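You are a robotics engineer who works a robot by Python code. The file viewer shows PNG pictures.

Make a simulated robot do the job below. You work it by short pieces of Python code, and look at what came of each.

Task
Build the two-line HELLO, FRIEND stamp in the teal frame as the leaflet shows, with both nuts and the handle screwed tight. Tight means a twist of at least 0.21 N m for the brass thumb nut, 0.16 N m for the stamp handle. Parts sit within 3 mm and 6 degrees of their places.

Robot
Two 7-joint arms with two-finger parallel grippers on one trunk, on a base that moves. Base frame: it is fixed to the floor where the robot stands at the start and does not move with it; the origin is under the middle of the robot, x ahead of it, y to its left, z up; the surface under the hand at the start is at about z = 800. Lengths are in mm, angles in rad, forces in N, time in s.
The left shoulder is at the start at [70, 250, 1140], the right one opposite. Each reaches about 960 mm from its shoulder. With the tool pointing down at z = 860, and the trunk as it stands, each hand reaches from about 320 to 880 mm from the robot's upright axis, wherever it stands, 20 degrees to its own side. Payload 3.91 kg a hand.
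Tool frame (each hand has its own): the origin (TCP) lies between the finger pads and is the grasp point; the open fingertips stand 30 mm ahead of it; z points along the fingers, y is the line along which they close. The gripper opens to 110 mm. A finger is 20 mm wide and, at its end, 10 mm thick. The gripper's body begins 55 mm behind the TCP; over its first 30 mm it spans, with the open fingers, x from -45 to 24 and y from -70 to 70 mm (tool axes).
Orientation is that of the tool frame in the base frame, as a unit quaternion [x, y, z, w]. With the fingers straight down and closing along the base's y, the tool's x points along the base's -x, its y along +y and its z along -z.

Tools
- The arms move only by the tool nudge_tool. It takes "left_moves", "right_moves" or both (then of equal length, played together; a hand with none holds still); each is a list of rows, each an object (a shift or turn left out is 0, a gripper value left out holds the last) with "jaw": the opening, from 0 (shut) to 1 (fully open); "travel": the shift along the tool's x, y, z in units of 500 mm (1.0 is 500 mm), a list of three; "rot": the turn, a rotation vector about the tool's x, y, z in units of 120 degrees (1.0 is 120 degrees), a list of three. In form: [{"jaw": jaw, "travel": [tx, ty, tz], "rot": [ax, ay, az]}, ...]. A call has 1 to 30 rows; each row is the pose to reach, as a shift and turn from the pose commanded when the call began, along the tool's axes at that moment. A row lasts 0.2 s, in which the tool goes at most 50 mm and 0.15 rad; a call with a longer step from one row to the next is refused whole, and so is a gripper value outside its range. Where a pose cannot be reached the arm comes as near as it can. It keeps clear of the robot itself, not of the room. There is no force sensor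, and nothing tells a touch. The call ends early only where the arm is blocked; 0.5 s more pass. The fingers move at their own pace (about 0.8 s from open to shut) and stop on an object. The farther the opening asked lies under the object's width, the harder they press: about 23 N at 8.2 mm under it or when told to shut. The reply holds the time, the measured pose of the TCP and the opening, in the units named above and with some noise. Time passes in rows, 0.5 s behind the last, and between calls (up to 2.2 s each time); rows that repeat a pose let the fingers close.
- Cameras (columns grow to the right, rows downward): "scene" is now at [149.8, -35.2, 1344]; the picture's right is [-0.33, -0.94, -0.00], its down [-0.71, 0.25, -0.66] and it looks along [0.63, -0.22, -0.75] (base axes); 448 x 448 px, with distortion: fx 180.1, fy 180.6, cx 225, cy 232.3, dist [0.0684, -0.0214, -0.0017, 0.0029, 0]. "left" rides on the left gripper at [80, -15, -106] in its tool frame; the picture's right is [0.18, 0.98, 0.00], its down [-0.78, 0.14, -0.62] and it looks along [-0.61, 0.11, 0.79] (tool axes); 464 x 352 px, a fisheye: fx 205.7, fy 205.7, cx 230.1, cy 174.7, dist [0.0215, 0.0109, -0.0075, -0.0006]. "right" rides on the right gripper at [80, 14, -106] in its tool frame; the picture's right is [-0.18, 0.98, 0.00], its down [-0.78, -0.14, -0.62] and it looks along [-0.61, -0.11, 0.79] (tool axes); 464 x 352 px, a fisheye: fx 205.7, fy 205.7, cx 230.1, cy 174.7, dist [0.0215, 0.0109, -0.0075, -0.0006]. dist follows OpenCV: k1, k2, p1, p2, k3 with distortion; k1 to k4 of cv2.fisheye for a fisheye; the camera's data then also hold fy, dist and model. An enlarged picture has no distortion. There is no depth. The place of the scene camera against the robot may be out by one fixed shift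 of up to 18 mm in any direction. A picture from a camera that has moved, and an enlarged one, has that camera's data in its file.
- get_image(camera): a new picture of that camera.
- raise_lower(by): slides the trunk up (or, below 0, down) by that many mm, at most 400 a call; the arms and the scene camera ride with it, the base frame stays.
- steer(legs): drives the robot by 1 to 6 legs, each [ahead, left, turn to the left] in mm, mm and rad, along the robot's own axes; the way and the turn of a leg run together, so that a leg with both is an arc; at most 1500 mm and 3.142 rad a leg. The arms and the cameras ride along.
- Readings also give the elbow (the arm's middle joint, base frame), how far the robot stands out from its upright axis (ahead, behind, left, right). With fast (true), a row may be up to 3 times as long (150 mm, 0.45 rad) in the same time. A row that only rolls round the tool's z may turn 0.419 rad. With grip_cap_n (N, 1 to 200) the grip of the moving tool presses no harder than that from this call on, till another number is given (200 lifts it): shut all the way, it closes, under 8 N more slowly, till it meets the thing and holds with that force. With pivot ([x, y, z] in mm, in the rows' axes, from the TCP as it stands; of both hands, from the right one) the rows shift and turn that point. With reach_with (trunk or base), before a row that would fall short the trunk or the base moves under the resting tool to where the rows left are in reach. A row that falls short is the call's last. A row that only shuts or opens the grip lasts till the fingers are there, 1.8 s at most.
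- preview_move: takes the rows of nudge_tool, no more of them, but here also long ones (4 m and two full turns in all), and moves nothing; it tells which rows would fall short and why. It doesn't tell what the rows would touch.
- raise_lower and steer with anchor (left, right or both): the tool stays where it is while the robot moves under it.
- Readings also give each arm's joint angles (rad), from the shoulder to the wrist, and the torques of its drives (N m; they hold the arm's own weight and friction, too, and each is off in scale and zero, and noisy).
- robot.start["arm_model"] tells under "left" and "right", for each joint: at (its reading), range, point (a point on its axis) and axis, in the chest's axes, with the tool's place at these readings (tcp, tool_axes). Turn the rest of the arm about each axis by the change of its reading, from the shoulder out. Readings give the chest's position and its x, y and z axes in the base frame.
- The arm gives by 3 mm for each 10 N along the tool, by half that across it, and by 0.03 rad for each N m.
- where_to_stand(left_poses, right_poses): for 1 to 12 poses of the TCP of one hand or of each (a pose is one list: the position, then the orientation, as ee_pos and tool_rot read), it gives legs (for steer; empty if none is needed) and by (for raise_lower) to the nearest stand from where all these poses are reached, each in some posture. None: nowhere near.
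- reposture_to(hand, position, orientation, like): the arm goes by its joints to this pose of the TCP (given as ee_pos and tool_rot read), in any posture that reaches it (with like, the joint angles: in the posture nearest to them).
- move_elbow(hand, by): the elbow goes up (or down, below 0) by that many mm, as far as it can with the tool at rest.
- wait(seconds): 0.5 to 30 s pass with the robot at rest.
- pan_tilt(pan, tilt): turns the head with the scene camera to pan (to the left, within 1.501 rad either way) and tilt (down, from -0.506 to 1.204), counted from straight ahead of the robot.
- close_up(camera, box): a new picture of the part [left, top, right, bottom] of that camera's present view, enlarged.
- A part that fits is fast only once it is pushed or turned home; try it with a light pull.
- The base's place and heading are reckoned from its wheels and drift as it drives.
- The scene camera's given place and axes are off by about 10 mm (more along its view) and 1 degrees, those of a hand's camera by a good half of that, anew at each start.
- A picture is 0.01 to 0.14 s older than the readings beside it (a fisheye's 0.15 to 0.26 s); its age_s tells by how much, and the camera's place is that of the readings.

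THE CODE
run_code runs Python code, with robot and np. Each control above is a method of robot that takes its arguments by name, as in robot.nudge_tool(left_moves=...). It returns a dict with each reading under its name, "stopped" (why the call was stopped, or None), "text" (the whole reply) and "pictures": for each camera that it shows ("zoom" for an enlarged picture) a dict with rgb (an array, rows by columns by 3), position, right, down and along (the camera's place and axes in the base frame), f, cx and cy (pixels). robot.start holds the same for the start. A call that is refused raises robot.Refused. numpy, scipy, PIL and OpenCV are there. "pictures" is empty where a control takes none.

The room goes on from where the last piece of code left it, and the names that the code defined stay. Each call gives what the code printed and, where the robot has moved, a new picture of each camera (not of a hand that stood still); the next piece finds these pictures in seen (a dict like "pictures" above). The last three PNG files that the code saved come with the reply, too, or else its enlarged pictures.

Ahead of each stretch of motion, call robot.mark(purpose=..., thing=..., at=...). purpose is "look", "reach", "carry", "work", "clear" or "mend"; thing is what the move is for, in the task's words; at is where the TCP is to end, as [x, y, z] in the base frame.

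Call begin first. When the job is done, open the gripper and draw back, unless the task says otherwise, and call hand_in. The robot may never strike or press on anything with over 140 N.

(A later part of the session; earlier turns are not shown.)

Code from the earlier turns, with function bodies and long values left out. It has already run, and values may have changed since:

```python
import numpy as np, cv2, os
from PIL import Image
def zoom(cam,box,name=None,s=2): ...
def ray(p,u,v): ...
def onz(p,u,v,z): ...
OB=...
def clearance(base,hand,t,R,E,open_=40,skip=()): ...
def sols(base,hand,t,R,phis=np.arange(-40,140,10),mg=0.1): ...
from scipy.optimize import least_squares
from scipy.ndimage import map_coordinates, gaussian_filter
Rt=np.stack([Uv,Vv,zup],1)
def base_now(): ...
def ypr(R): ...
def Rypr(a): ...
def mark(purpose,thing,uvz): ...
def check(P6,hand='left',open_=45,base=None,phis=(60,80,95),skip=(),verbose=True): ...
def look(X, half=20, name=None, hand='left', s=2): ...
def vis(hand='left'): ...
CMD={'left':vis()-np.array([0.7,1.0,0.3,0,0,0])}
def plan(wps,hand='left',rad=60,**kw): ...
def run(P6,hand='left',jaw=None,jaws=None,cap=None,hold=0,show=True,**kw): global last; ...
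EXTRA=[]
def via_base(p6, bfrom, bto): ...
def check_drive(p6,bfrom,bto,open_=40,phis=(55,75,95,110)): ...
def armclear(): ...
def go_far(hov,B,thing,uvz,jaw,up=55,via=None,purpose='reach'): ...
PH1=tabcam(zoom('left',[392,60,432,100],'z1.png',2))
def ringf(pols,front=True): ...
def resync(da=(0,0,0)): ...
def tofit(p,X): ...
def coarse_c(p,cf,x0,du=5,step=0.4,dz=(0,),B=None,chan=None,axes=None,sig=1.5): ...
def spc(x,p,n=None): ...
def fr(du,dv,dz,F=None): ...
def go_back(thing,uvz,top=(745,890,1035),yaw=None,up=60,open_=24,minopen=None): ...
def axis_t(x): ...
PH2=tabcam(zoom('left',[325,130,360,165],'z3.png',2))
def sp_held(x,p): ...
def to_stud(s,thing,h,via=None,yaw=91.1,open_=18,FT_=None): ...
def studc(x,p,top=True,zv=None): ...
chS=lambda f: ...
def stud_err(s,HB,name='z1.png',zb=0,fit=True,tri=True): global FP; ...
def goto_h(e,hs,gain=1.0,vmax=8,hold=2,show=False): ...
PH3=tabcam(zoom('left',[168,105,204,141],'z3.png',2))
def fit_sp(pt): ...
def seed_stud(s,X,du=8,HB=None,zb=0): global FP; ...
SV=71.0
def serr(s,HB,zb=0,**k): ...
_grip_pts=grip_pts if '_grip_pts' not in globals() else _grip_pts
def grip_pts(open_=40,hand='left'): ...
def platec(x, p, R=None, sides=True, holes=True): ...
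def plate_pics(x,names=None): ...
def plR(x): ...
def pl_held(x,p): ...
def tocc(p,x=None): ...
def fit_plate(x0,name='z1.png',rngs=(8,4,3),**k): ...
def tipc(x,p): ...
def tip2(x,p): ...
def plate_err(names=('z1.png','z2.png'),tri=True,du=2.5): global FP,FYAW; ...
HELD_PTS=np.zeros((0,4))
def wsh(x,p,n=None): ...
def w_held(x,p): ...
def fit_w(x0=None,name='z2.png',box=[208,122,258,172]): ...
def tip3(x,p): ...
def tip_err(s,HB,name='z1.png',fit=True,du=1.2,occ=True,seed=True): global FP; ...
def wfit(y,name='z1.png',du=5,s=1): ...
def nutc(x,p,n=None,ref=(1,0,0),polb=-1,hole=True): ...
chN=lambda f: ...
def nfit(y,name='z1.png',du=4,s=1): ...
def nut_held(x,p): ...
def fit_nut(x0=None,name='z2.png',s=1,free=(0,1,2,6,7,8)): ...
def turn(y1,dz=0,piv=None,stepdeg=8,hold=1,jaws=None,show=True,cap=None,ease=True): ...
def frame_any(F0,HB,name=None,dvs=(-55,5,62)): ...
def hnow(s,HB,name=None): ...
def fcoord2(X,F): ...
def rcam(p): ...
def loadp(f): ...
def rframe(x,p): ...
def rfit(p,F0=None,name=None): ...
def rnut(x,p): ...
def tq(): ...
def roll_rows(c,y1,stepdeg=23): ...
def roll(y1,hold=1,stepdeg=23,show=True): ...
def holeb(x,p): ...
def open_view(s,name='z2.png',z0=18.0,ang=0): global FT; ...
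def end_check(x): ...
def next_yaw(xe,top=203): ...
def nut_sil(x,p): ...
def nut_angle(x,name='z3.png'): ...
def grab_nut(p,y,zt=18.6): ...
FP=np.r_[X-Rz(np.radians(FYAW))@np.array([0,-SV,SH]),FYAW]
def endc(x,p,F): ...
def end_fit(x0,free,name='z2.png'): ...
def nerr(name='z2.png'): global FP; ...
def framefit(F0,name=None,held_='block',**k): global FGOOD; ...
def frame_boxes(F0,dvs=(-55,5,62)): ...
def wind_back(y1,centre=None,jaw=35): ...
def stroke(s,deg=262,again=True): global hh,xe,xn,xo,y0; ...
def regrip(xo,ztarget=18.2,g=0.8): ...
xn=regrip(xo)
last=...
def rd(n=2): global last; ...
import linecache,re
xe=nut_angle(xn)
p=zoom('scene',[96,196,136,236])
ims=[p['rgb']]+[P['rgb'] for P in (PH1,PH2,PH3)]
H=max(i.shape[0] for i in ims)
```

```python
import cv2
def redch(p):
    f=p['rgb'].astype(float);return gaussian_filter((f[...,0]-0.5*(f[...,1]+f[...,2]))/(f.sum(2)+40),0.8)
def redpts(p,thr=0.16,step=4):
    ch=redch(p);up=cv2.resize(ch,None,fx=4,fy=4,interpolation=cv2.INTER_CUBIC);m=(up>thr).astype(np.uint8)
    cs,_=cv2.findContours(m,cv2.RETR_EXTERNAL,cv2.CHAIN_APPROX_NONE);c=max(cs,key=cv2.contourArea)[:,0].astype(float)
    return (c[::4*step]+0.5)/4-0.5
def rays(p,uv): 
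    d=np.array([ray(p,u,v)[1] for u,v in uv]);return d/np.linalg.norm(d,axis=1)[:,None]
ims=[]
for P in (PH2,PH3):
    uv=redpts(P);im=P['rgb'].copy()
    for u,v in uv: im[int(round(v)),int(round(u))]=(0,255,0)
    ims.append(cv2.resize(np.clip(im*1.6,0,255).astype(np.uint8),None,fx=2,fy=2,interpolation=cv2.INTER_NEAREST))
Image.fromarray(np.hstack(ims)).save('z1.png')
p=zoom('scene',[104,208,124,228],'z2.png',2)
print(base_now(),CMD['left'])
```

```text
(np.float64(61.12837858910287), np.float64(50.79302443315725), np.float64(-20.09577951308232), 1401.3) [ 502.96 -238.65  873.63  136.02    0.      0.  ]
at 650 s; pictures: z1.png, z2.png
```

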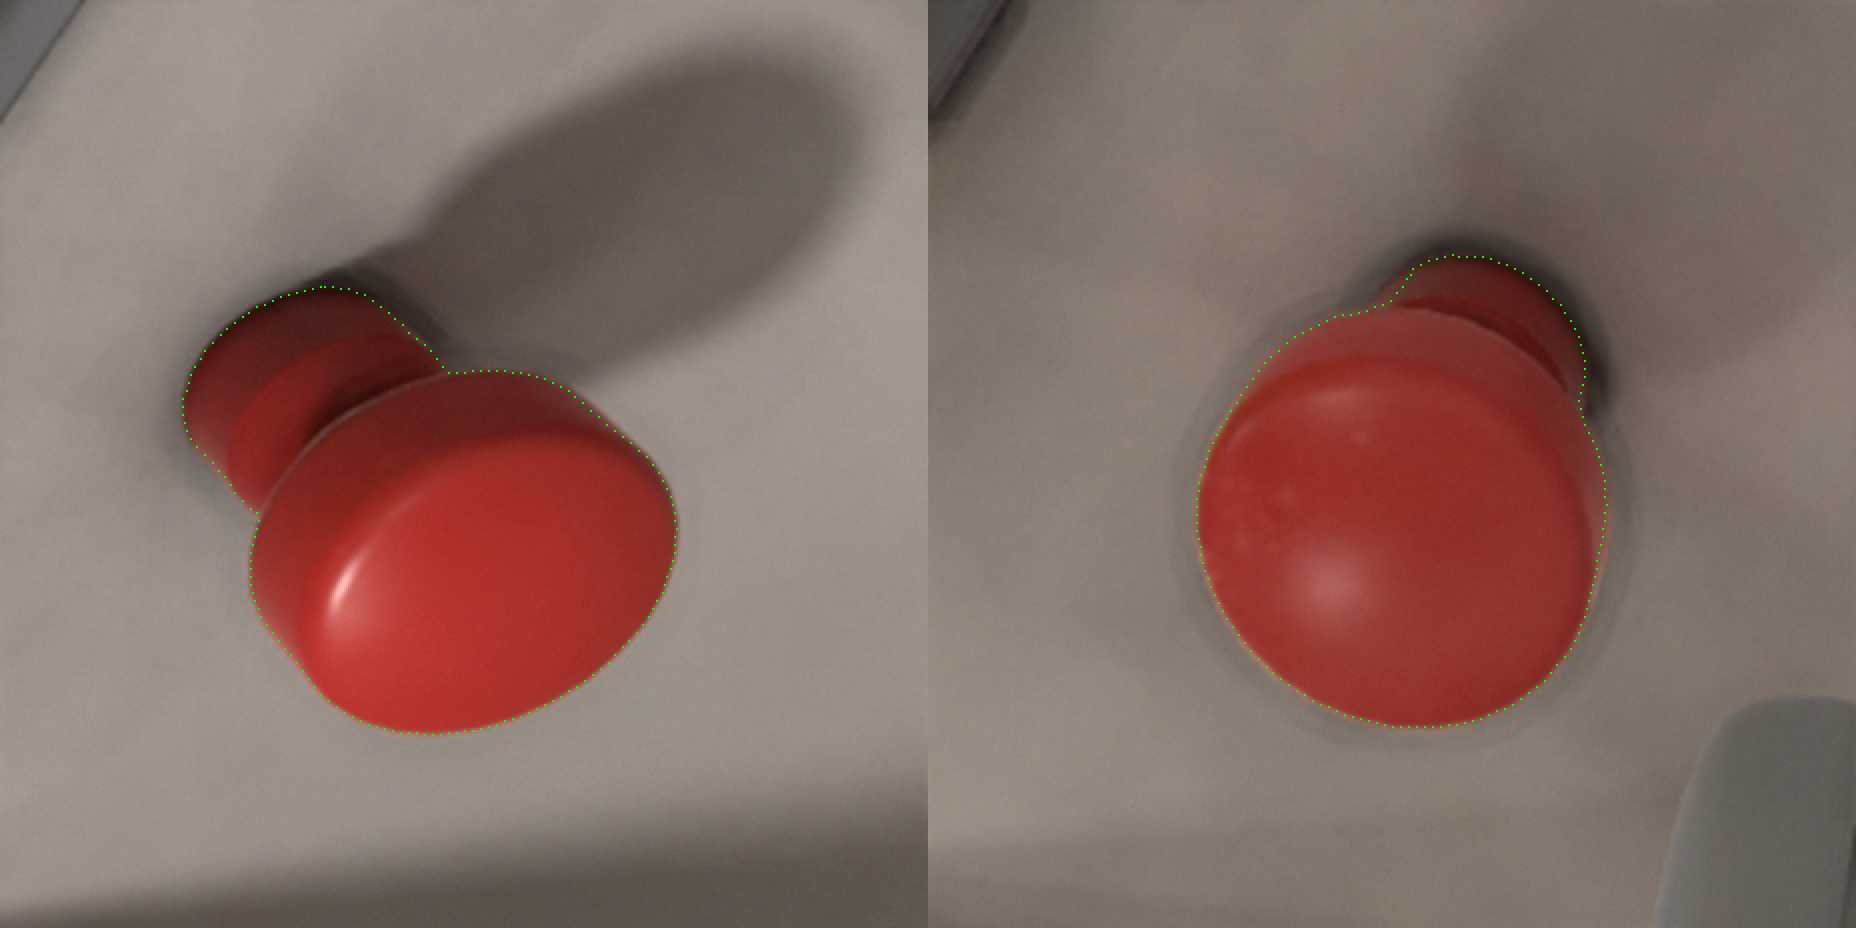

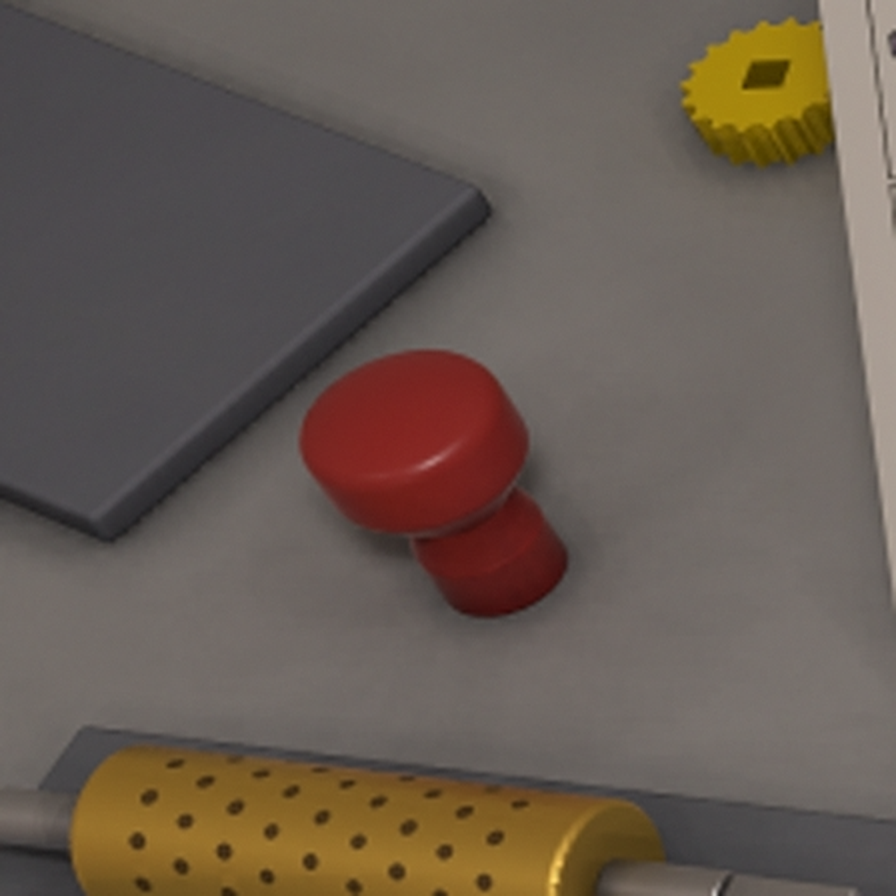

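```python
def hprof(s):
    r1,h1,R,h2,h3,fi,dome=s[:7]
    t=np.linspace(0,np.pi/2*0.85,7)
    pts=[(0,r1),(h1,r1),(h1+6,5.5),(h2-6,5.5),(h2-1.5,R-3.0),(h2,R),(h3,R)]+[(h3+fi*np.sin(a),R-fi*(1-np.cos(a))) for a in t[1:]]
    z0,r0=pts[-1];pts+=[(z0+dome*(1-k*k),r0*k) for k in (0.8,0.6,0.3,0.02)]
    pts=np.array(pts);out=[]
    for a,b in zip(pts[:-1],pts[1:]):
        n=max(2,int(abs(b[0]-a[0])/0.4)+1);out.append(np.linspace(a,b,n)[:-1])
    return np.vstack(out+[pts[-1:]])
def hres(o,D,X,prof,n=(0,0,1)):
    n=np.array(n,float);n/=np.linalg.norm(n);o=o-X;t=(prof[:,0][None]-o@n)/(D@n)[:,None]
    Q=o+t[...,None]*D[:,None]-prof[:,0][None,:,None]*n
    return (np.linalg.norm(Q,axis=2)-prof[:,1]).min(1)
def tabscene(p):
    o=dict(p)
    for k in('position','right','down','along'):o[k]=Rt.T@np.array(p[k])
    return o
PS=tabscene(p)
views=[(P,rays(P,redpts(P,0.14))) for P in (PH2,PH3,PS)]
def f(y):
    pr=hprof(y[:7]);r=[]
    for i,(P,D) in enumerate(views): r.append(hres(P['position'],D,np.r_[y[7+2*i:9+2*i],801],pr))
    return np.concatenate(r+[np.array([(y[1]-12)*.3,(y[5]-2.5)*.3,(y[6]-1)*.3])])
y0=[10,12,15,30,40,2.5,1]
for P,D in views:
    d=D.mean(0);o=P['position'];y0+=list((o+d*(826-o[2])/d[2])[:2])
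so=least_squares(f,y0,loss='soft_l1',f_scale=0.3,diff_step=1e-4,x_scale=1.0);print(so.x,np.median(np.abs(so.fun)))
HS=so.x[:7].copy();print(hprof(HS)[-1])
```

```text
[ 11.34  -0.    16.81  29.27  39.38   3.17   1.   773.57 735.02 773.57 733.71 731.75 748.61] 0.22632406528051519
[43.46  0.29]
at 650 s; pictures: none, as the robot has not moved
```

```python
p=zoom('scene',[50,155,220,270],'z1.png',3)
```

```text
at 650 s; pictures: z1.png
```

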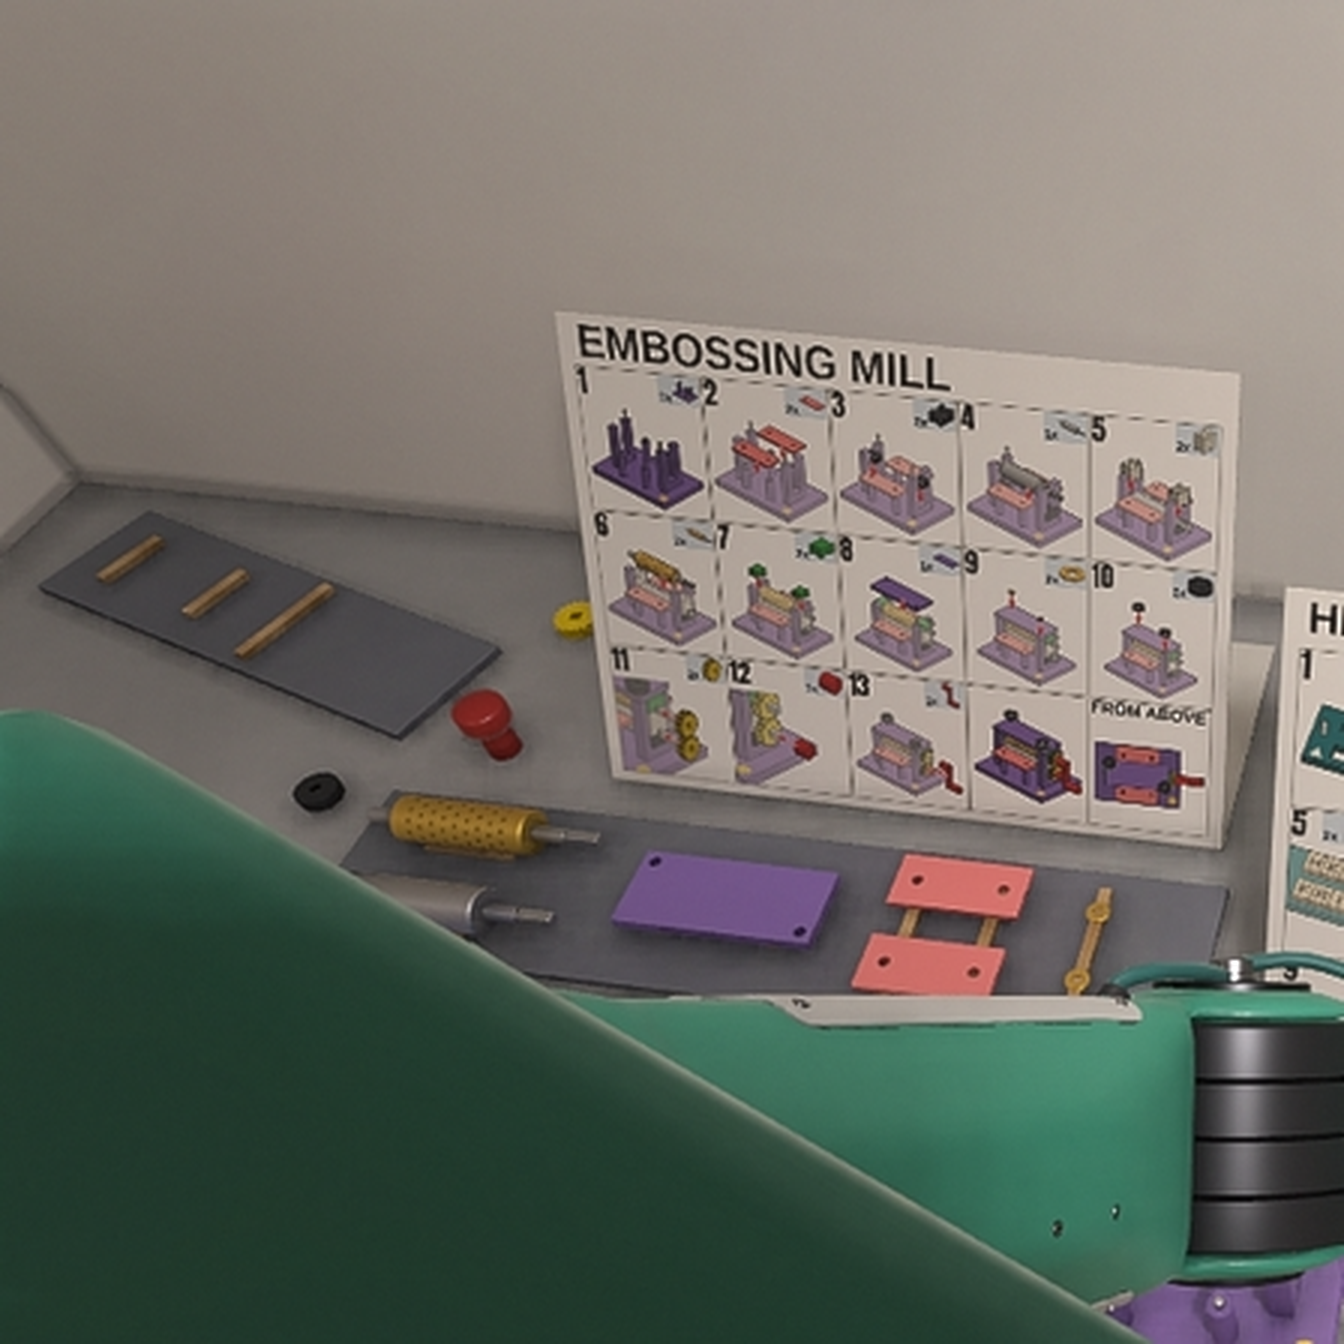

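```python
P=tabscene(p)
a=onz(P,612/3,779/3,801);b=onz(P,1222/3,848/3,801);h=onz(P,505/3,745/3,801);print(a,b,h,h-a)
o,d=ray(P,556/3,312/3);print('top left on plane V=',a[1],o+d*(a[1]-o[1])/d[1])
for k,v in OB.items():print(k,v)
```

```text
[799.91 688.63 801.  ] [802.65 246.51 801.  ] [818.95 780.56 801.  ] [19.04 91.92  0.  ]
top left on plane V= 688.6313444336898 [ 961.53  688.63 1070.24]
hello (array([682.15, -51.86, 931.78]), array([[ 0.03, -1.  ,  0.  ],
       [ 0.49,  0.01,  0.87],
       [ 0.87,  0.02, -0.49]]), array([214.08, 152.2 ,   2.5 ]))
mill (array([846.18, 438.2 , 931.78]), array([[ 0.01, -1.  ,  0.  ],
       [ 0.49,  0.  ,  0.87],
       [ 0.87,  0.01, -0.49]]), array([217.51, 152.2 ,   2.5 ]))
pink (array([408.46, 991.49, 931.78]), array([[ 0.92, -0.4 ,  0.  ],
       [ 0.2 ,  0.45,  0.87],
       [ 0.35,  0.8 , -0.49]]), array([210.6, 152.2,   2.5]))
wall (array([1120.,    0., 1250.]), array([[1., 0., 0.],
       [0., 1., 0.],
       [0., 0., 1.]]), array([ 100., 2000., 1250.]))
wall2 (array([   0., 1325., 1250.]), array([[1., 0., 0.],
       [0., 1., 0.],
       [0., 0., 1.]]), array([2000.,  100., 1250.]))
purple (array([492.5, 169. , 853. ]), array([[1., 0., 0.],
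       [0., 1., 0.],
       [0., 0., 1.]]), array([42.5, 74. , 53. ]))
printer (array([350. , 805. , 837.5]), array([[1., 0., 0.],
       [0., 1., 0.],
       [0., 0., 1.]]), array([70. , 70. , 37.5]))
table (array([712., 425., 785.]), array([[1., 0., 0.],
       [0., 1., 0.],
       [0., 0., 1.]]), array([310., 825.,  15.]))
wood (array([-142.5,  930. ,  785. ]), array([[1., 0., 0.],
       [0., 1., 0.],
       [0., 0., 1.]]), array([557.5, 325. ,  15. ]))
at 650 s; pictures: none, as the robot has not moved
```

```python
print(HELD_PTS,_grip_pts(46,'left').round(0)[::6])
ch=last['chest position'][2]
for B in [(240,150,-21),(268,180,-21),(250,120,-21),(240,150,-10)]:
  for yw in (-90,-75,-60,-30,0,30,60,90,120,150,180):
    d=[778,734,851,yw,0,0];R=Rypr(d[3:])
    ss=[s for s in sols((*B,ch),'left',d[:3],R,phis=np.array([30,45,60,80]),mg=-9) if s[1][5]<0 and s[1][1]<np.pi/2]
    out=[]
    for ph,q,m,E in ss:
        a,g=clearance((*B,ch),'left',np.array(d[:3],float),R,E,48);out.append((int(ph),round(a[0]),a[1],round(m,2),round(q[6],2)))
    print(B,yw,'hand',round(g[0]),g[1],out)
```

```text
86, 'mill', np.float64(0.02), np.float64(1.97)), (45, 86, 'mill', np.float64(0.96), np.float64(2.03)), (59, 86, 'mill', np.float64(0.55), np.float64(2.03)), (80, 86, 'mill', np.float64(0.54), np.float64(1.96))]
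(268, 180, -21) -60 hand -1 mill [(29, 86, 'mill', np.float64(0.02), np.float64(2.23)), (45, 86, 'mill', np.float64(0.71), np.float64(2.3)), (59, 86, 'mill', np.float64(0.55), np.float64(2.29)), (80, 86, 'mill', np.float64(0.54), np.float64(2.22))]
(268, 180, -21) -30 hand 22 mill [(29, 86, 'mill', np.float64(0.02), np.float64(2.76)), (45, 86, 'mill', np.float64(0.18), np.float64(2.82)), (59, 86, 'mill', np.float64(0.19), np.float64(2.81)), (80, 86, 'mill', np.float64(0.26), np.float64(2.74))]
(268, 180, -21) 0 hand 22 mill [(29, 86, 'mill', np.float64(-0.0), np.float64(-3.0)), (45, 86, 'mill', np.float64(0.06), np.float64(-2.94)), (59, 86, 'mill', np.float64(0.05), np.float64(-2.95)), (80, 86, 'mill', np.float64(-0.02), np.float64(-3.02))]
(268, 180, -21) 30 hand 29 mill [(29, 86, 'mill', np.float64(0.02), np.float64(-2.48)), (45, 86, 'mill', np.float64(0.59), np.float64(-2.42)), (59, 86, 'mill', np.float64(0.55), np.float64(-2.43)), (80, 86, 'mill', np.float64(0.51), np.float64(-2.49))]
(268, 180, -21) 60 hand 21 mill [(29, 86, 'mill', np.float64(0.02), np.float64(-1.96)), (45, 86, 'mill', np.float64(0.96), np.float64(-1.89)), (59, 86, 'mill', np.float64(0.55), np.float64(-1.9)), (80, 86, 'mill', np.float64(0.54), np.float64(-1.97))]
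(268, 180, -21) 90 hand 44 mill [(29, 86, 'mill', np.float64(0.02), np.float64(-1.43)), (45, 86, 'mill', np.float64(0.96), np.float64(-1.37)), (59, 86, 'mill', np.float64(0.55), np.float64(-1.38)), (80, 86, 'mill', np.float64(0.54), np.float64(-1.45))]
(268, 180, -21) 120 hand 53 mill [(29, 86, 'mill', np.float64(0.02), np.float64(-0.91)), (45, 86, 'mill', np.float64(0.96), np.float64(-0.85)), (59, 86, 'mill', np.float64(0.55), np.float64(-0.85)), (80, 86, 'mill', np.float64(0.54), np.float64(-0.92))]
(268, 180, -21) 150 hand 44 mill [(29, 86, 'mill', np.float64(0.02), np.float64(-0.39)), (45, 86, 'mill', np.float64(0.96), np.float64(-0.32)), (59, 86, 'mill', np.float64(0.55), np.float64(-0.33)), (80, 86, 'mill', np.float64(0.54), np.float64(-0.4))]
(268, 180, -21) 180 hand 22 mill [(29, 86, 'mill', np.float64(0.02), np.float64(0.14)), (45, 86, 'mill', np.float64(0.96), np.float64(0.2)), (59, 86, 'mill', np.float64(0.55), np.float64(0.19)), (80, 86, 'mill', np.float64(0.54), np.float64(0.12))]
(250, 120, -21) -90 hand 34 mill [(29, 86, 'mill', np.float64(0.4), np.float64(1.37)), (45, 86, 'mill', np.float64(1.02), np.float64(1.48)), (59, 86, 'mill', np.float64(0.69), np.float64(1.52)), (80, 86, 'mill', np.float64(0.64), np.float64(1.49))]
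(250, 120, -21) -75 hand 14 mill [(29, 86, 'mill', np.float64(0.4), np.float64(1.63)), (45, 86, 'mill', np.float64(1.02), np.float64(1.74)), (59, 86, 'mill', np.float64(0.69), np.float64(1.78)), (80, 86, 'mill', np.float64(0.64), np.float64(1.75))]
(250, 120, -21) -60 hand -1 mill [(29, 86, 'mill', np.float64(0.4), np.float64(1.89)), (45, 86, 'mill', np.float64(1.0), np.float64(2.0)), (59, 86, 'mill', np.float64(0.69), np.float64(2.04)), (80, 86, 'mill', np.float64(0.64), np.float64(2.01))]
(250, 120, -21) -30 hand 22 mill [(29, 86, 'mill', np.float64(0.4), np.float64(2.42)), (45, 86, 'mill', np.float64(0.47), np.float64(2.53)), (59, 86, 'mill', np.float64(0.44), np.float64(2.56)), (80, 86, 'mill', np.float64(0.47), np.float64(2.54))]
(250, 120, -21) 0 hand 22 mill [(29, 86, 'mill', np.float64(0.06), np.float64(2.94)), (45, 86, 'mill', np.float64(-0.05), np.float64(3.05)), (59, 86, 'mill', np.float64(-0.08), np.float64(3.09)), (80, 86, 'mill', np.float64(-0.06), np.float64(3.06))]
(250, 120, -21) 30 hand 29 mill [(29, 86, 'mill', np.float64(0.18), np.float64(-2.82)), (45, 86, 'mill', np.float64(0.29), np.float64(-2.71)), (59, 86, 'mill', np.float64(0.33), np.float64(-2.67)), (80, 86, 'mill', np.float64(0.3), np.float64(-2.7))]
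(250, 120, -21) 60 hand 21 mill [(29, 86, 'mill', np.float64(0.4), np.float64(-2.3)), (45, 86, 'mill', np.float64(0.82), np.float64(-2.18)), (59, 86, 'mill', np.float64(0.69), np.float64(-2.15)), (80, 86, 'mill', np.float64(0.64), np.float64(-2.18))]
(250, 120, -21) 90 hand 44 mill [(29, 86, 'mill', np.float64(0.4), np.float64(-1.77)), (45, 86, 'mill', np.float64(1.02), np.float64(-1.66)), (59, 86, 'mill', np.float64(0.69), np.float64(-1.63)), (80, 86, 'mill', np.float64(0.64), np.float64(-1.65))]
(250, 120, -21) 120 hand 53 mill [(29, 86, 'mill', np.float64(0.4), np.float64(-1.25)), (45, 86, 'mill', np.float64(1.02), np.float64(-1.14)), (59, 86, 'mill', np.float64(0.69), np.float64(-1.1)), (80, 86, 'mill', np.float64(0.64), np.float64(-1.13))]
(250, 120, -21) 150 hand 44 mill [(29, 86, 'mill', np.float64(0.4), np.float64(-0.73)), (45, 86, 'mill', np.float64(1.02), np.float64(-0.61)), (59, 86, 'mill', np.float64(0.69), np.float64(-0.58)), (80, 86, 'mill', np.float64(0.64), np.float64(-0.6))]
(250, 120, -21) 180 hand 22 mill [(29, 86, 'mill', np.float64(0.4), np.float64(-0.2)), (45, 86, 'mill', np.float64(1.02), np.float64(-0.09)), (59, 86, 'mill', np.float64(0.69), np.float64(-0.06)), (80, 86, 'mill', np.float64(0.64), np.float64(-0.08))]
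(240, 150, -10) -90 hand 34 mill [(29, 86, 'mill', np.float64(-0.0), np.float64(1.5)), (45, 86, 'mill', np.float64(0.46), np.float64(1.61)), (59, 86, 'mill', np.float64(1.09), np.float64(1.65)), (80, 86, 'mill', np.float64(0.99), np.float64(1.62))]
(240, 150, -10) -75 hand 14 mill [(29, 86, 'mill', np.float64(-0.0), np.float64(1.76)), (45, 86, 'mill', np.float64(0.46), np.float64(1.88)), (59, 86, 'mill', np.float64(1.09), np.float64(1.91)), (80, 86, 'mill', np.float64(0.99), np.float64(1.89))]
(240, 150, -10) -60 hand -1 mill [(29, 86, 'mill', np.float64(-0.0), np.float64(2.03)), (45, 86, 'mill', np.float64(0.46), np.float64(2.14)), (59, 86, 'mill', np.float64(0.83), np.float64(2.17)), (80, 86, 'mill', np.float64(0.85), np.float64(2.15))]
(240, 150, -10) -30 hand 22 mill [(29, 86, 'mill', np.float64(-0.0), np.float64(2.55)), (45, 86, 'mill', np.float64(0.34), np.float64(2.66)), (59, 86, 'mill', np.float64(0.31), np.float64(2.7)), (80, 86, 'mill', np.float64(0.33), np.float64(2.67))]
(240, 150, -10) 0 hand 22 mill [(29, 86, 'mill', np.float64(-0.07), np.float64(3.07)), (45, 86, 'mill', np.float64(-0.1), np.float64(-3.1)), (59, 86, 'mill', np.float64(-0.06), np.float64(-3.06)), (80, 86, 'mill', np.float64(-0.09), np.float64(-3.09))]
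(240, 150, -10) 30 hand 29 mill [(29, 86, 'mill', np.float64(-0.0), np.float64(-2.69)), (45, 86, 'mill', np.float64(0.43), np.float64(-2.57)), (59, 86, 'mill', np.float64(0.46), np.float64(-2.54)), (80, 86, 'mill', np.float64(0.44), np.float64(-2.56))]
(240, 150, -10) 60 hand 21 mill [(29, 86, 'mill', np.float64(-0.0), np.float64(-2.16)), (45, 86, 'mill', np.float64(0.46), np.float64(-2.05)), (59, 86, 'mill', np.float64(0.99), np.float64(-2.02)), (80, 86, 'mill', np.float64(0.96), np.float64(-2.04))]
(240, 150, -10) 90 hand 44 mill [(29, 86, 'mill', np.float64(-0.0), np.float64(-1.64)), (45, 86, 'mill', np.float64(0.46), np.float64(-1.53)), (59, 86, 'mill', np.float64(1.09), np.float64(-1.49)), (80, 86, 'mill', np.float64(0.99), np.float64(-1.52))]
(240, 150, -10) 120 hand 53 mill [(29, 86, 'mill', np.float64(-0.0), np.float64(-1.12)), (45, 86, 'mill', np.float64(0.46), np.float64(-1.0)), (59, 86, 'mill', np.float64(1.09), np.float64(-0.97)), (80, 86, 'mill', np.float64(0.99), np.float64(-0.99))]
(240, 150, -10) 150 hand 44 mill [(29, 86, 'mill', np.float64(-0.0), np.float64(-0.59)), (45, 86, 'mill', np.float64(0.46), np.float64(-0.48)), (59, 86, 'mill', np.float64(1.09), np.float64(-0.44)), (80, 86, 'mill', np.float64(0.99), np.float64(-0.47))]
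(240, 150, -10) 180 hand 22 mill [(29, 86, 'mill', np.float64(-0.0), np.float64(-0.07)), (45, 86, 'mill', np.float64(0.46), np.float64(0.04)), (59, 86, 'mill', np.float64(1.09), np.float64(0.08)), (80, 86, 'mill', np.float64(0.99), np.float64(0.05))]
at 650 s; pictures: none, as the robot has not moved
```

```python
B10=(250,150,-21);hov=[772,742,1005,112,0,0]
h0=via_base(hov,base_now(),B10);print(h0)
c=CMD['left'];P=plan([[c[0],c[1],c[2]+55,c[3]],[510,40,1005,125],[535,300,1025,118],h0],rad=[24,90,90]);check(P,open_=50);check_drive(h0,base_now(),B10,open_=50)
check(plan([hov,[778,734,851,112,0,0]])[-12:],open_=50,base=(*B10,ch),phis=(40,60,80))
```

```text
[ 573.72  650.96 1005.    112.9     0.      0.  ]
  arm clear {60: (183, 'hello'), 80: (183, 'hello'), 95: (183, 'hello')} hand clear (68, 'purple') 
  qmin [-1.17 -0.09 -2.02  1.17  1.11 -1.24 -1.1 ] qmax [ 1.38  1.44  0.8   2.24  1.4  -1.07  1.04]
  drive clear (103, 'mill')
  arm clear {40: (86, 'mill'), 60: (86, 'mill'), 80: (86, 'mill')} hand clear (48, 'mill') 
  qmin [-1.2   1.32 -2.68  1.28  1.03 -0.92 -1.13] qmax [ 4.69  1.53  1.35  2.17  1.59 -0.8   0.13]
at 650 s; pictures: none, as the robot has not moved
```

```python
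mark('clear','brass thumb nut',CMD['left'][:3]+[0,0,45]);run([CMD['left']],jaw=38,hold=1)
EXTRA[1]=([0,-SV,13.5],[14.5,14.5,14])
p=look(fr(0,-SV,22),26,'z2.png')
try:
    F_,r,p_,n_=frame_any(FP,None);print(F_,r);FP=F_.copy()
except Exception as ex: print(ex)
PC=look(fr(0,0,17),18,'z3.png')
go_far(hov,B10,'stamp handle',(778,734,851),50,via=[[510,40,1005,125],[535,300,1025,118]])
resync()
p=look([778,734,825],45,'z1.png')
```

```text
t=651 at [ 503.76 -236.77  871.15  136.09   -0.22    0.16] open 38.2 | vis-cmd [ 0.8   1.88 -2.48  0.07 -0.22  0.16] read-cmd [-0.27  3.28 -0.83] 
    q [ 0.65 -0.07 -1.16  1.18  0.56 -1.55  0.65] tau [20.4  -9.64  5.29  7.22 -0.14  0.02  0.39] chest 1401.3
[ 503.04 -164.8   825.82    0.58] 0.1897180972854331
  arm clear {60: (183, 'hello'), 80: (183, 'hello'), 95: (183, 'hello')} hand clear (68, 'purple') 
  qmin [-1.17 -0.09 -2.02  1.17  1.11 -1.24 -1.1 ] qmax [ 1.38  1.44  0.8   2.24  1.4  -1.07  1.04]
  drive clear (103, 'mill')
t=657 at [ 572.92  649.86 1006.1   113.13    0.09    0.11] open 50.3 | vis-cmd [-0.8  -1.09  1.1   0.23  0.09  0.11] read-cmd [-0.98  0.21  2.1 ] 
    q [ 0.2   1.84 -1.17  1.6   1.97 -0.64 -1.18] tau [ 4.95 22.09  6.26 -2.55 -0.13  0.07  0.52] chest 1401.5
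base [ 255.61  151.84  -21.24 1401.9 ] hand [ 773.19  742.2  1004.56  112.07    0.04   -0.02] None
((np.float64(164.7022197017825), 'mill'), (np.float64(102.7388879478606), 'mill')) 37.0
CMD [ 772.37  741.12 1005.66  112.07    0.04   -0.02] vis [ 772.37  741.12 1005.66  112.3     0.13    0.09]
at 660 s; pictures: scene, right, left, z2.png, z3.png, z1.png
```

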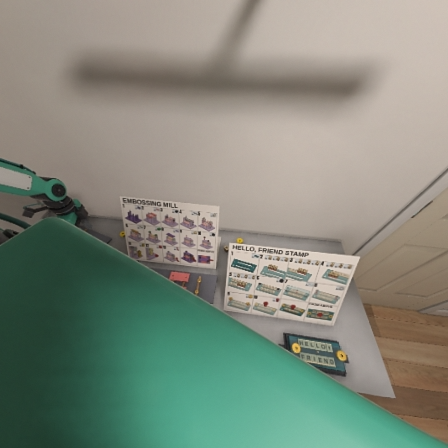

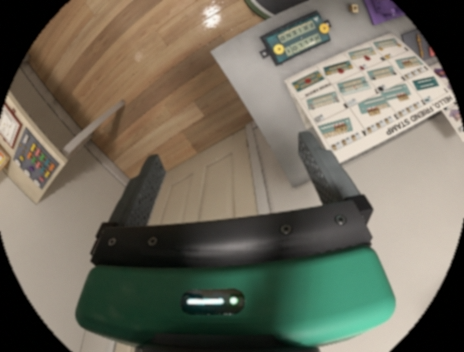

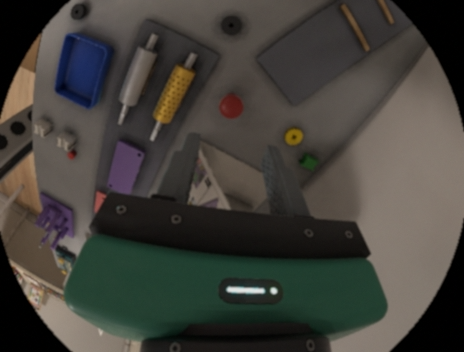

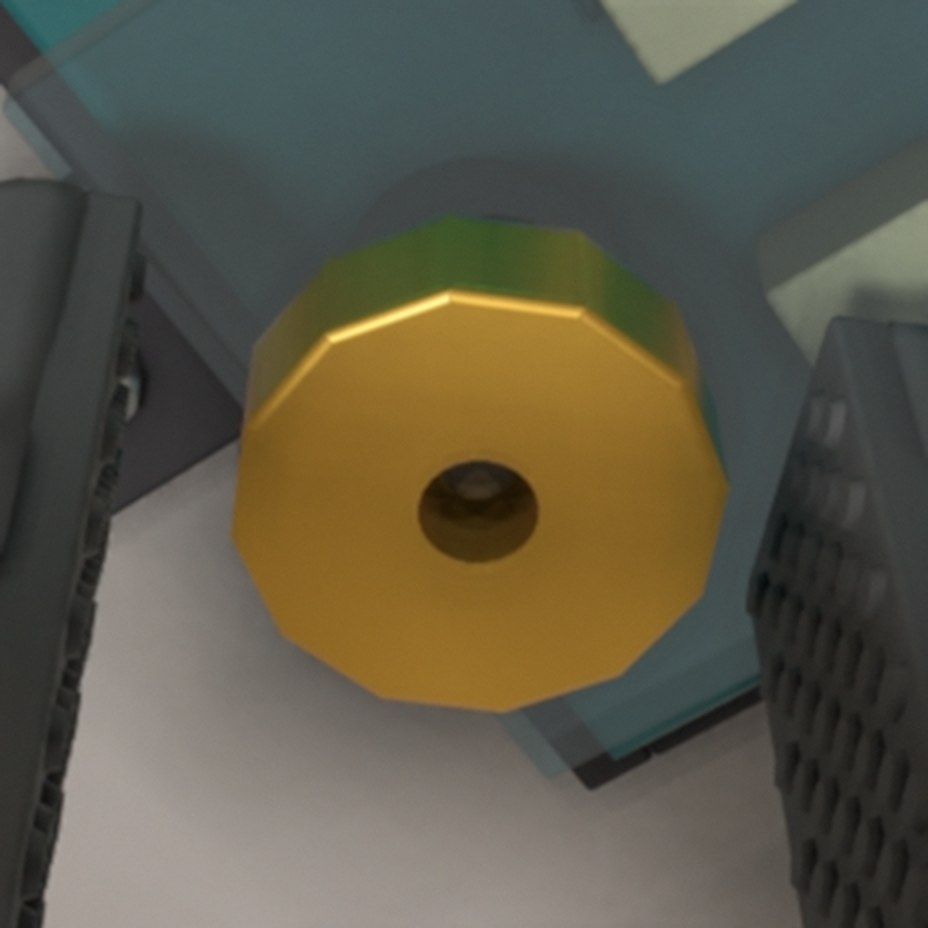

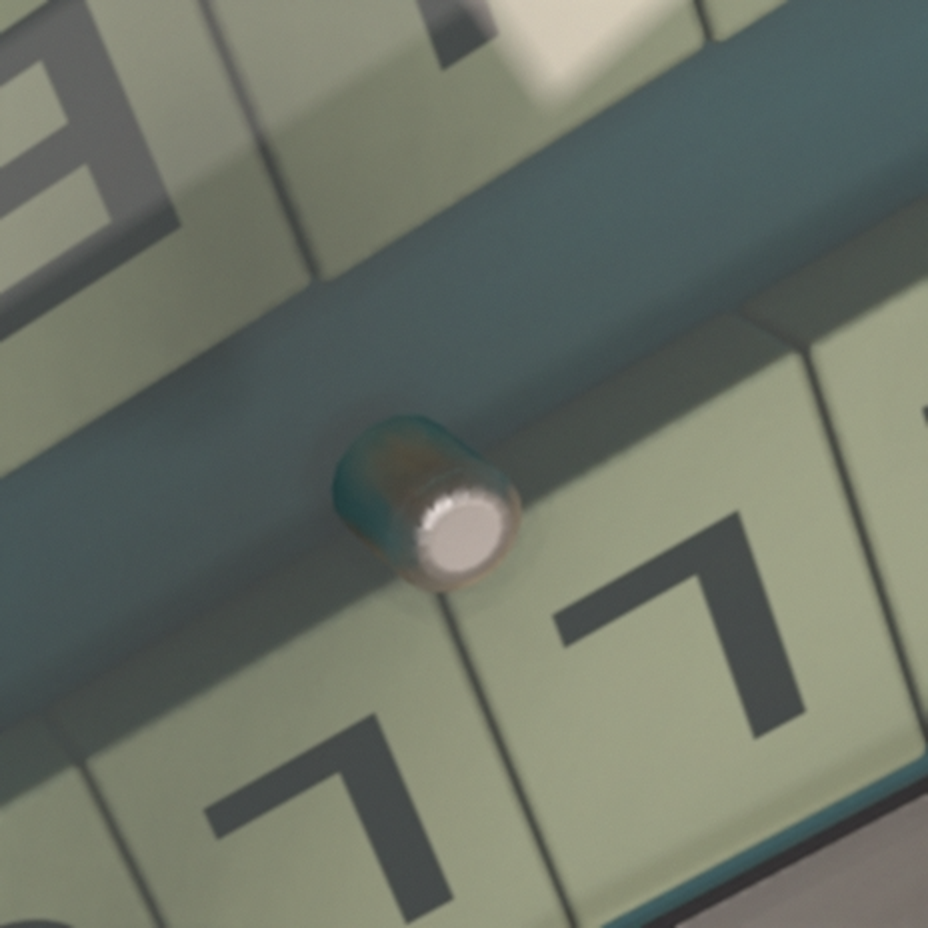

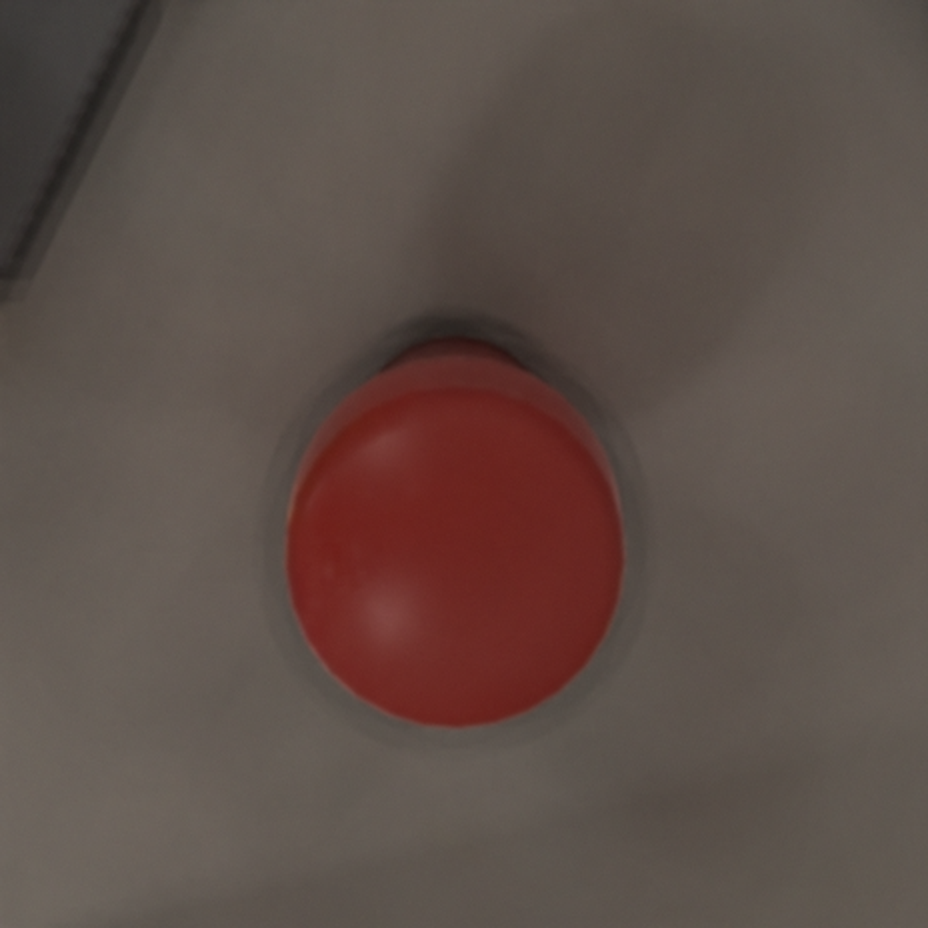

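```python
PH4=p
HS[0],HS[1]=10.7,12
def hfit(ps,X0,free=(0,1),S=None,thr=0.14,keep=None,name=None):
    S=HS if S is None else S;pr=hprof(S);ps=ps if isinstance(ps,list) else [ps];V=[]
    for p in ps:
        uv=redpts(p,thr);uv=uv[(uv.min(1)>2)&(uv.max(1)<p['rgb'].shape[0]-3)]
        if keep is not None: uv=uv[keep(p,uv)]
        V.append((p,uv,rays(p,uv)))
    X=np.array(X0,float);free=list(free)
    def f(y):
        x=X.copy();x[free]=y;return np.concatenate([hres(p['position'],D,x[:3],pr) for p,uv,D in V])
    so=least_squares(f,X[free],loss='soft_l1',f_scale=0.2,diff_step=1e-5);X[free]=so.x
    return X,np.median(np.abs(so.fun))
print(hfit(PH4,[778,734,801]),hfit(PH4,[778,734,801],(0,1,2)))
tipc_=onz(PC,461/2,532/2,F_[2]+22.2);print(fcoord2(tipc_,F_))
for h in (21,22,23,24): print(h,fcoord2(onz(PC,461/2,532/2,F_[2]+h),F_))
print('base',fcoord2(onz(PC,398/2,478/2,F_[2]+12.2),F_), 'mm/px',np.linalg.norm(PC['position']-tipc_)/PC['f']/2)
```

```text
(array([777.79, 732.15, 801.  ]), np.float64(0.08740495236835244)) (array([777.56, 732.5 , 802.17]), np.float64(0.058815330297182555))
[-0.21 -0.02 22.2 ]
21 [ 0.4   0.22 21.  ]
22 [-0.11  0.02 22.  ]
23 [-0.62 -0.18 23.  ]
24 [-1.12 -0.38 24.  ]
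base [ 0.77  0.39 12.2 ] mm/px 0.05093179009832894
at 660 s; pictures: none, as the robot has not moved
```

```python
HX=np.array([777.7,732.3,801.5]);g=np.array([HX[0],HX[1],HX[2]+34.3+14,112,0,0]);mark('reach','stamp handle',g[:3])
P=plan([g+[0,0,70,0,0,0],g+[0,0,50,0,0,0]],rad=25);P=np.vstack([P,[g+[0,0,k,0,0,0] for k in (40,34,32)]]);check(P,open_=50,phis=(30,40,60))
run(P,hold=2)
PH5=look(HX+[0,0,24],36,'z1.png')
X,r=hfit(PH5,HX,(0,1,2));print(X,r,tofit(PH5,X));print(armclear())
```

```text
arm clear {30: (97, 'mill'), 40: (97, 'mill'), 60: (97, 'mill')} hand clear (54, 'mill') 
  qmin [ 0.29  1.35 -1.39  1.38  1.82 -0.67 -1.13] qmax [ 3.47  1.57  1.94  1.58  1.89 -0.6  -1.11]
t=662 at [778.25 730.62 882.42 112.34   0.05   0.18] open 50.3 | vis-cmd [ 0.55 -1.68  0.62  0.34  0.05  0.18] read-cmd [-0.76 -0.83  2.  ] 
    q [ 0.15  1.55 -1.16  1.39  1.83 -0.59 -1.13] tau [ 6.14 21.75  6.25 -3.02 -0.26  0.05  0.5 ] chest 1401.9
[780.14 731.25 801.04] 0.12423047742205284 [-0.07  2.24 81.38]
((np.float64(98.23132849402003), 'mill'), (np.float64(53.93369479350901), 'mill'))
at 662 s; pictures: scene, left, z1.png
```

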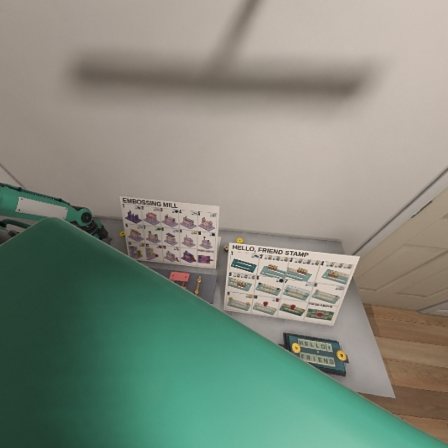

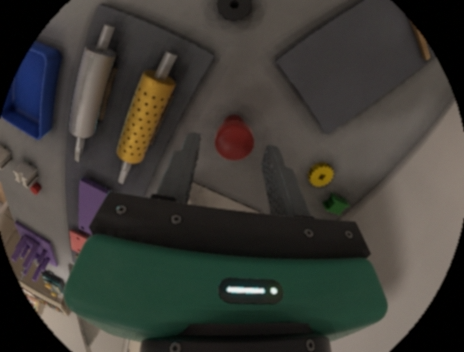

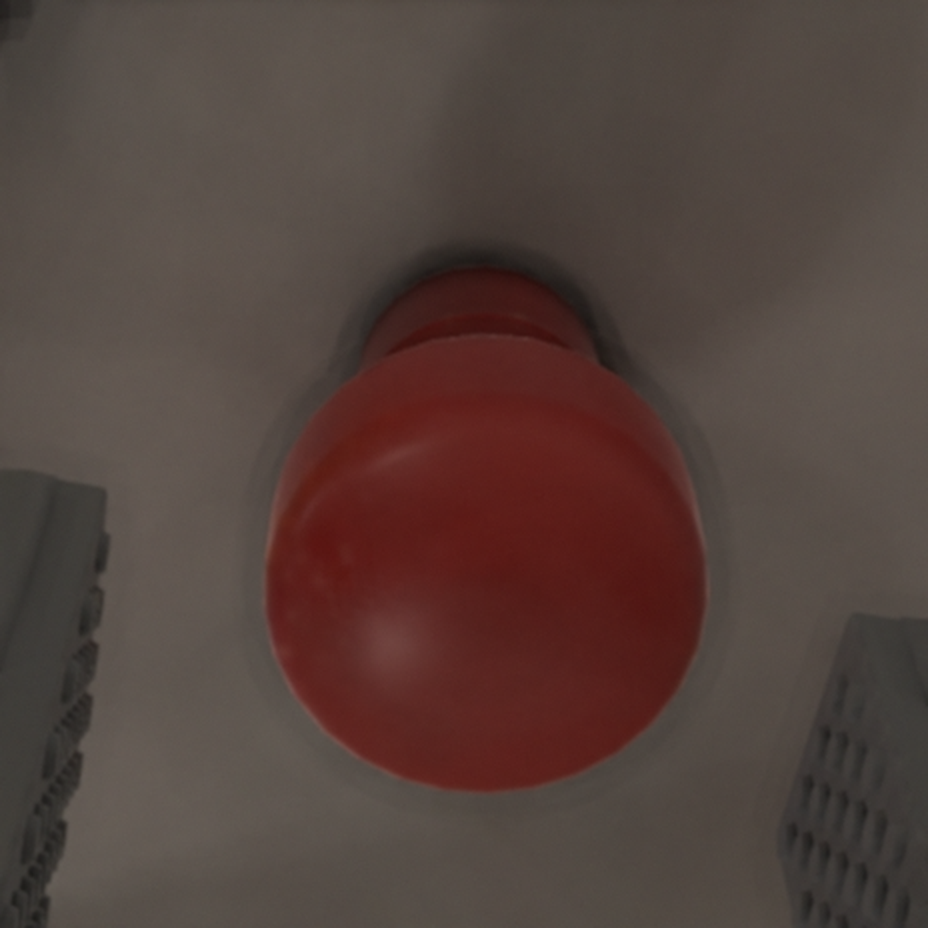

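```python
t=tofit(PH5,X);c=CMD['left'].copy();c[:3]+=PH5['Rtool']@np.array([t[0]*.7,t[1]*.8,t[2]-48.3-0.4]);a_=ypr(PH5['Rtool']);c[4]-=a_[1]*.7;c[5]-=a_[2]*.7
mark('reach','stamp handle',c[:3])
run(plan([c+[0,0,16,0,0,0],c],vmax=10,rad=6),hold=2,jaw=46)
PH6=look(X+[0,0,24],34,'z1.png')
X6,r=hfit(PH6,X,(0,1,2));print(X6,r,tofit(PH6,X6),ypr(PH6['Rtool']))
```

```text
t=663 at [778.47 730.63 848.08 112.2    0.03   0.25] open 46.6 | vis-cmd [-0.82 -2.24 -1.04  0.2   0.07  0.38] read-cmd [-0.43 -1.45 -0.82] 
    q [ 0.15  1.47 -1.15  1.3   1.81 -0.59 -1.15] tau [ 6.01 21.29  5.78 -3.31  0.04  0.1   0.37] chest 1401.9
[779.37 731.26 800.77] 0.15428518347093778 [ 0.27  1.28 47.31] [112.2    0.03   0.25]
at 663 s; pictures: scene, left, z1.png
```

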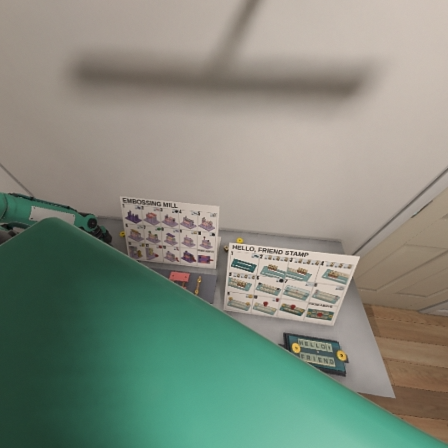

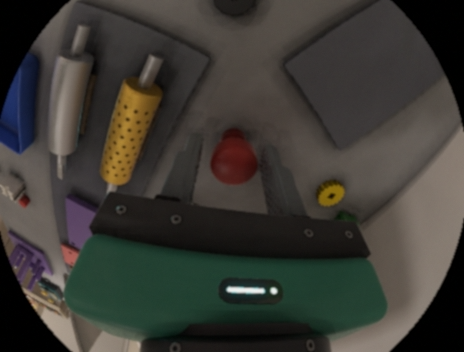

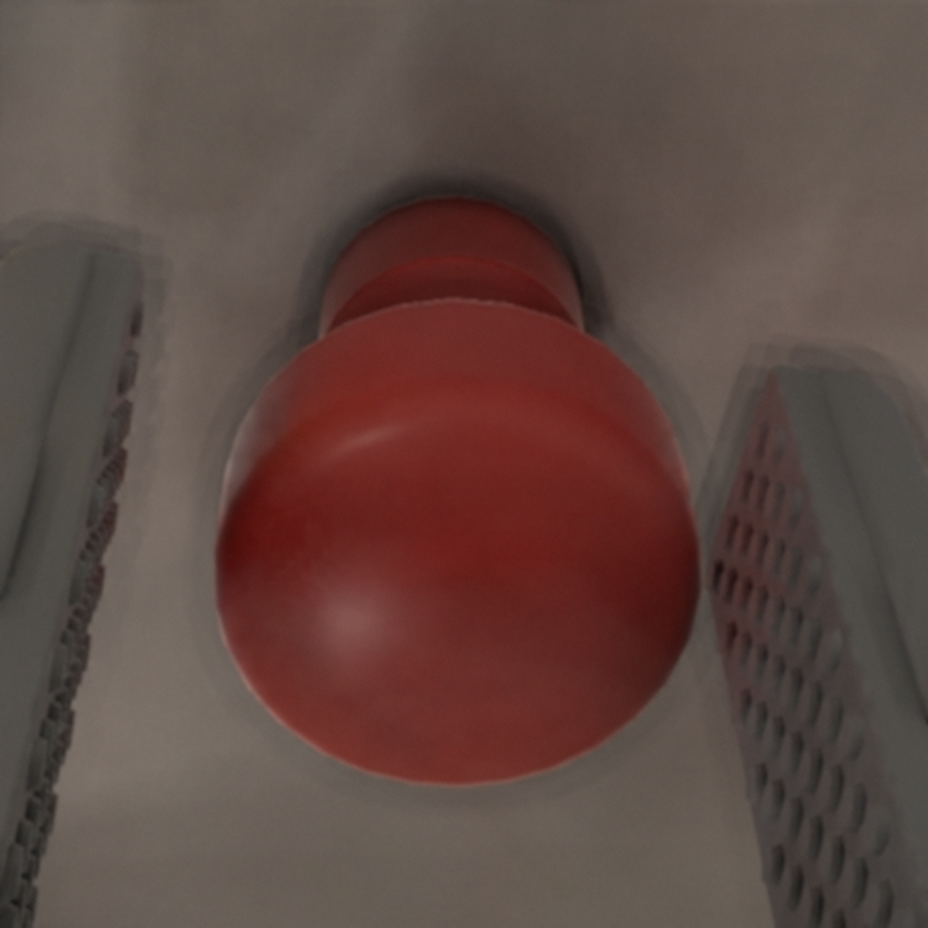

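```python
t=tofit(PH6,X6);c=CMD['left'].copy();c[:3]+=PH6['Rtool']@np.array([t[0]*.7,t[1]*.85,0]);mark('reach','stamp handle',c[:3])
run([c,c],jaws=[None,0],hold=1)
PH7=look(X6+[0,0,24],34,'z1.png')
```

```text
t=664 at [779.92 732.3  849.64 112.25   0.08  -0.1 ] open 32.6 | vis-cmd [-0.31 -1.16  0.52  0.25  0.11  0.03] read-cmd [ 0.52 -1.23  1.09] 
    q [ 0.15  1.47 -1.15  1.3   1.82 -0.58 -1.15] tau [ 5.99 22.12  5.61 -1.82 -0.06  0.06  0.45] chest 1401.9
at 664 s; pictures: scene, left, z1.png
```

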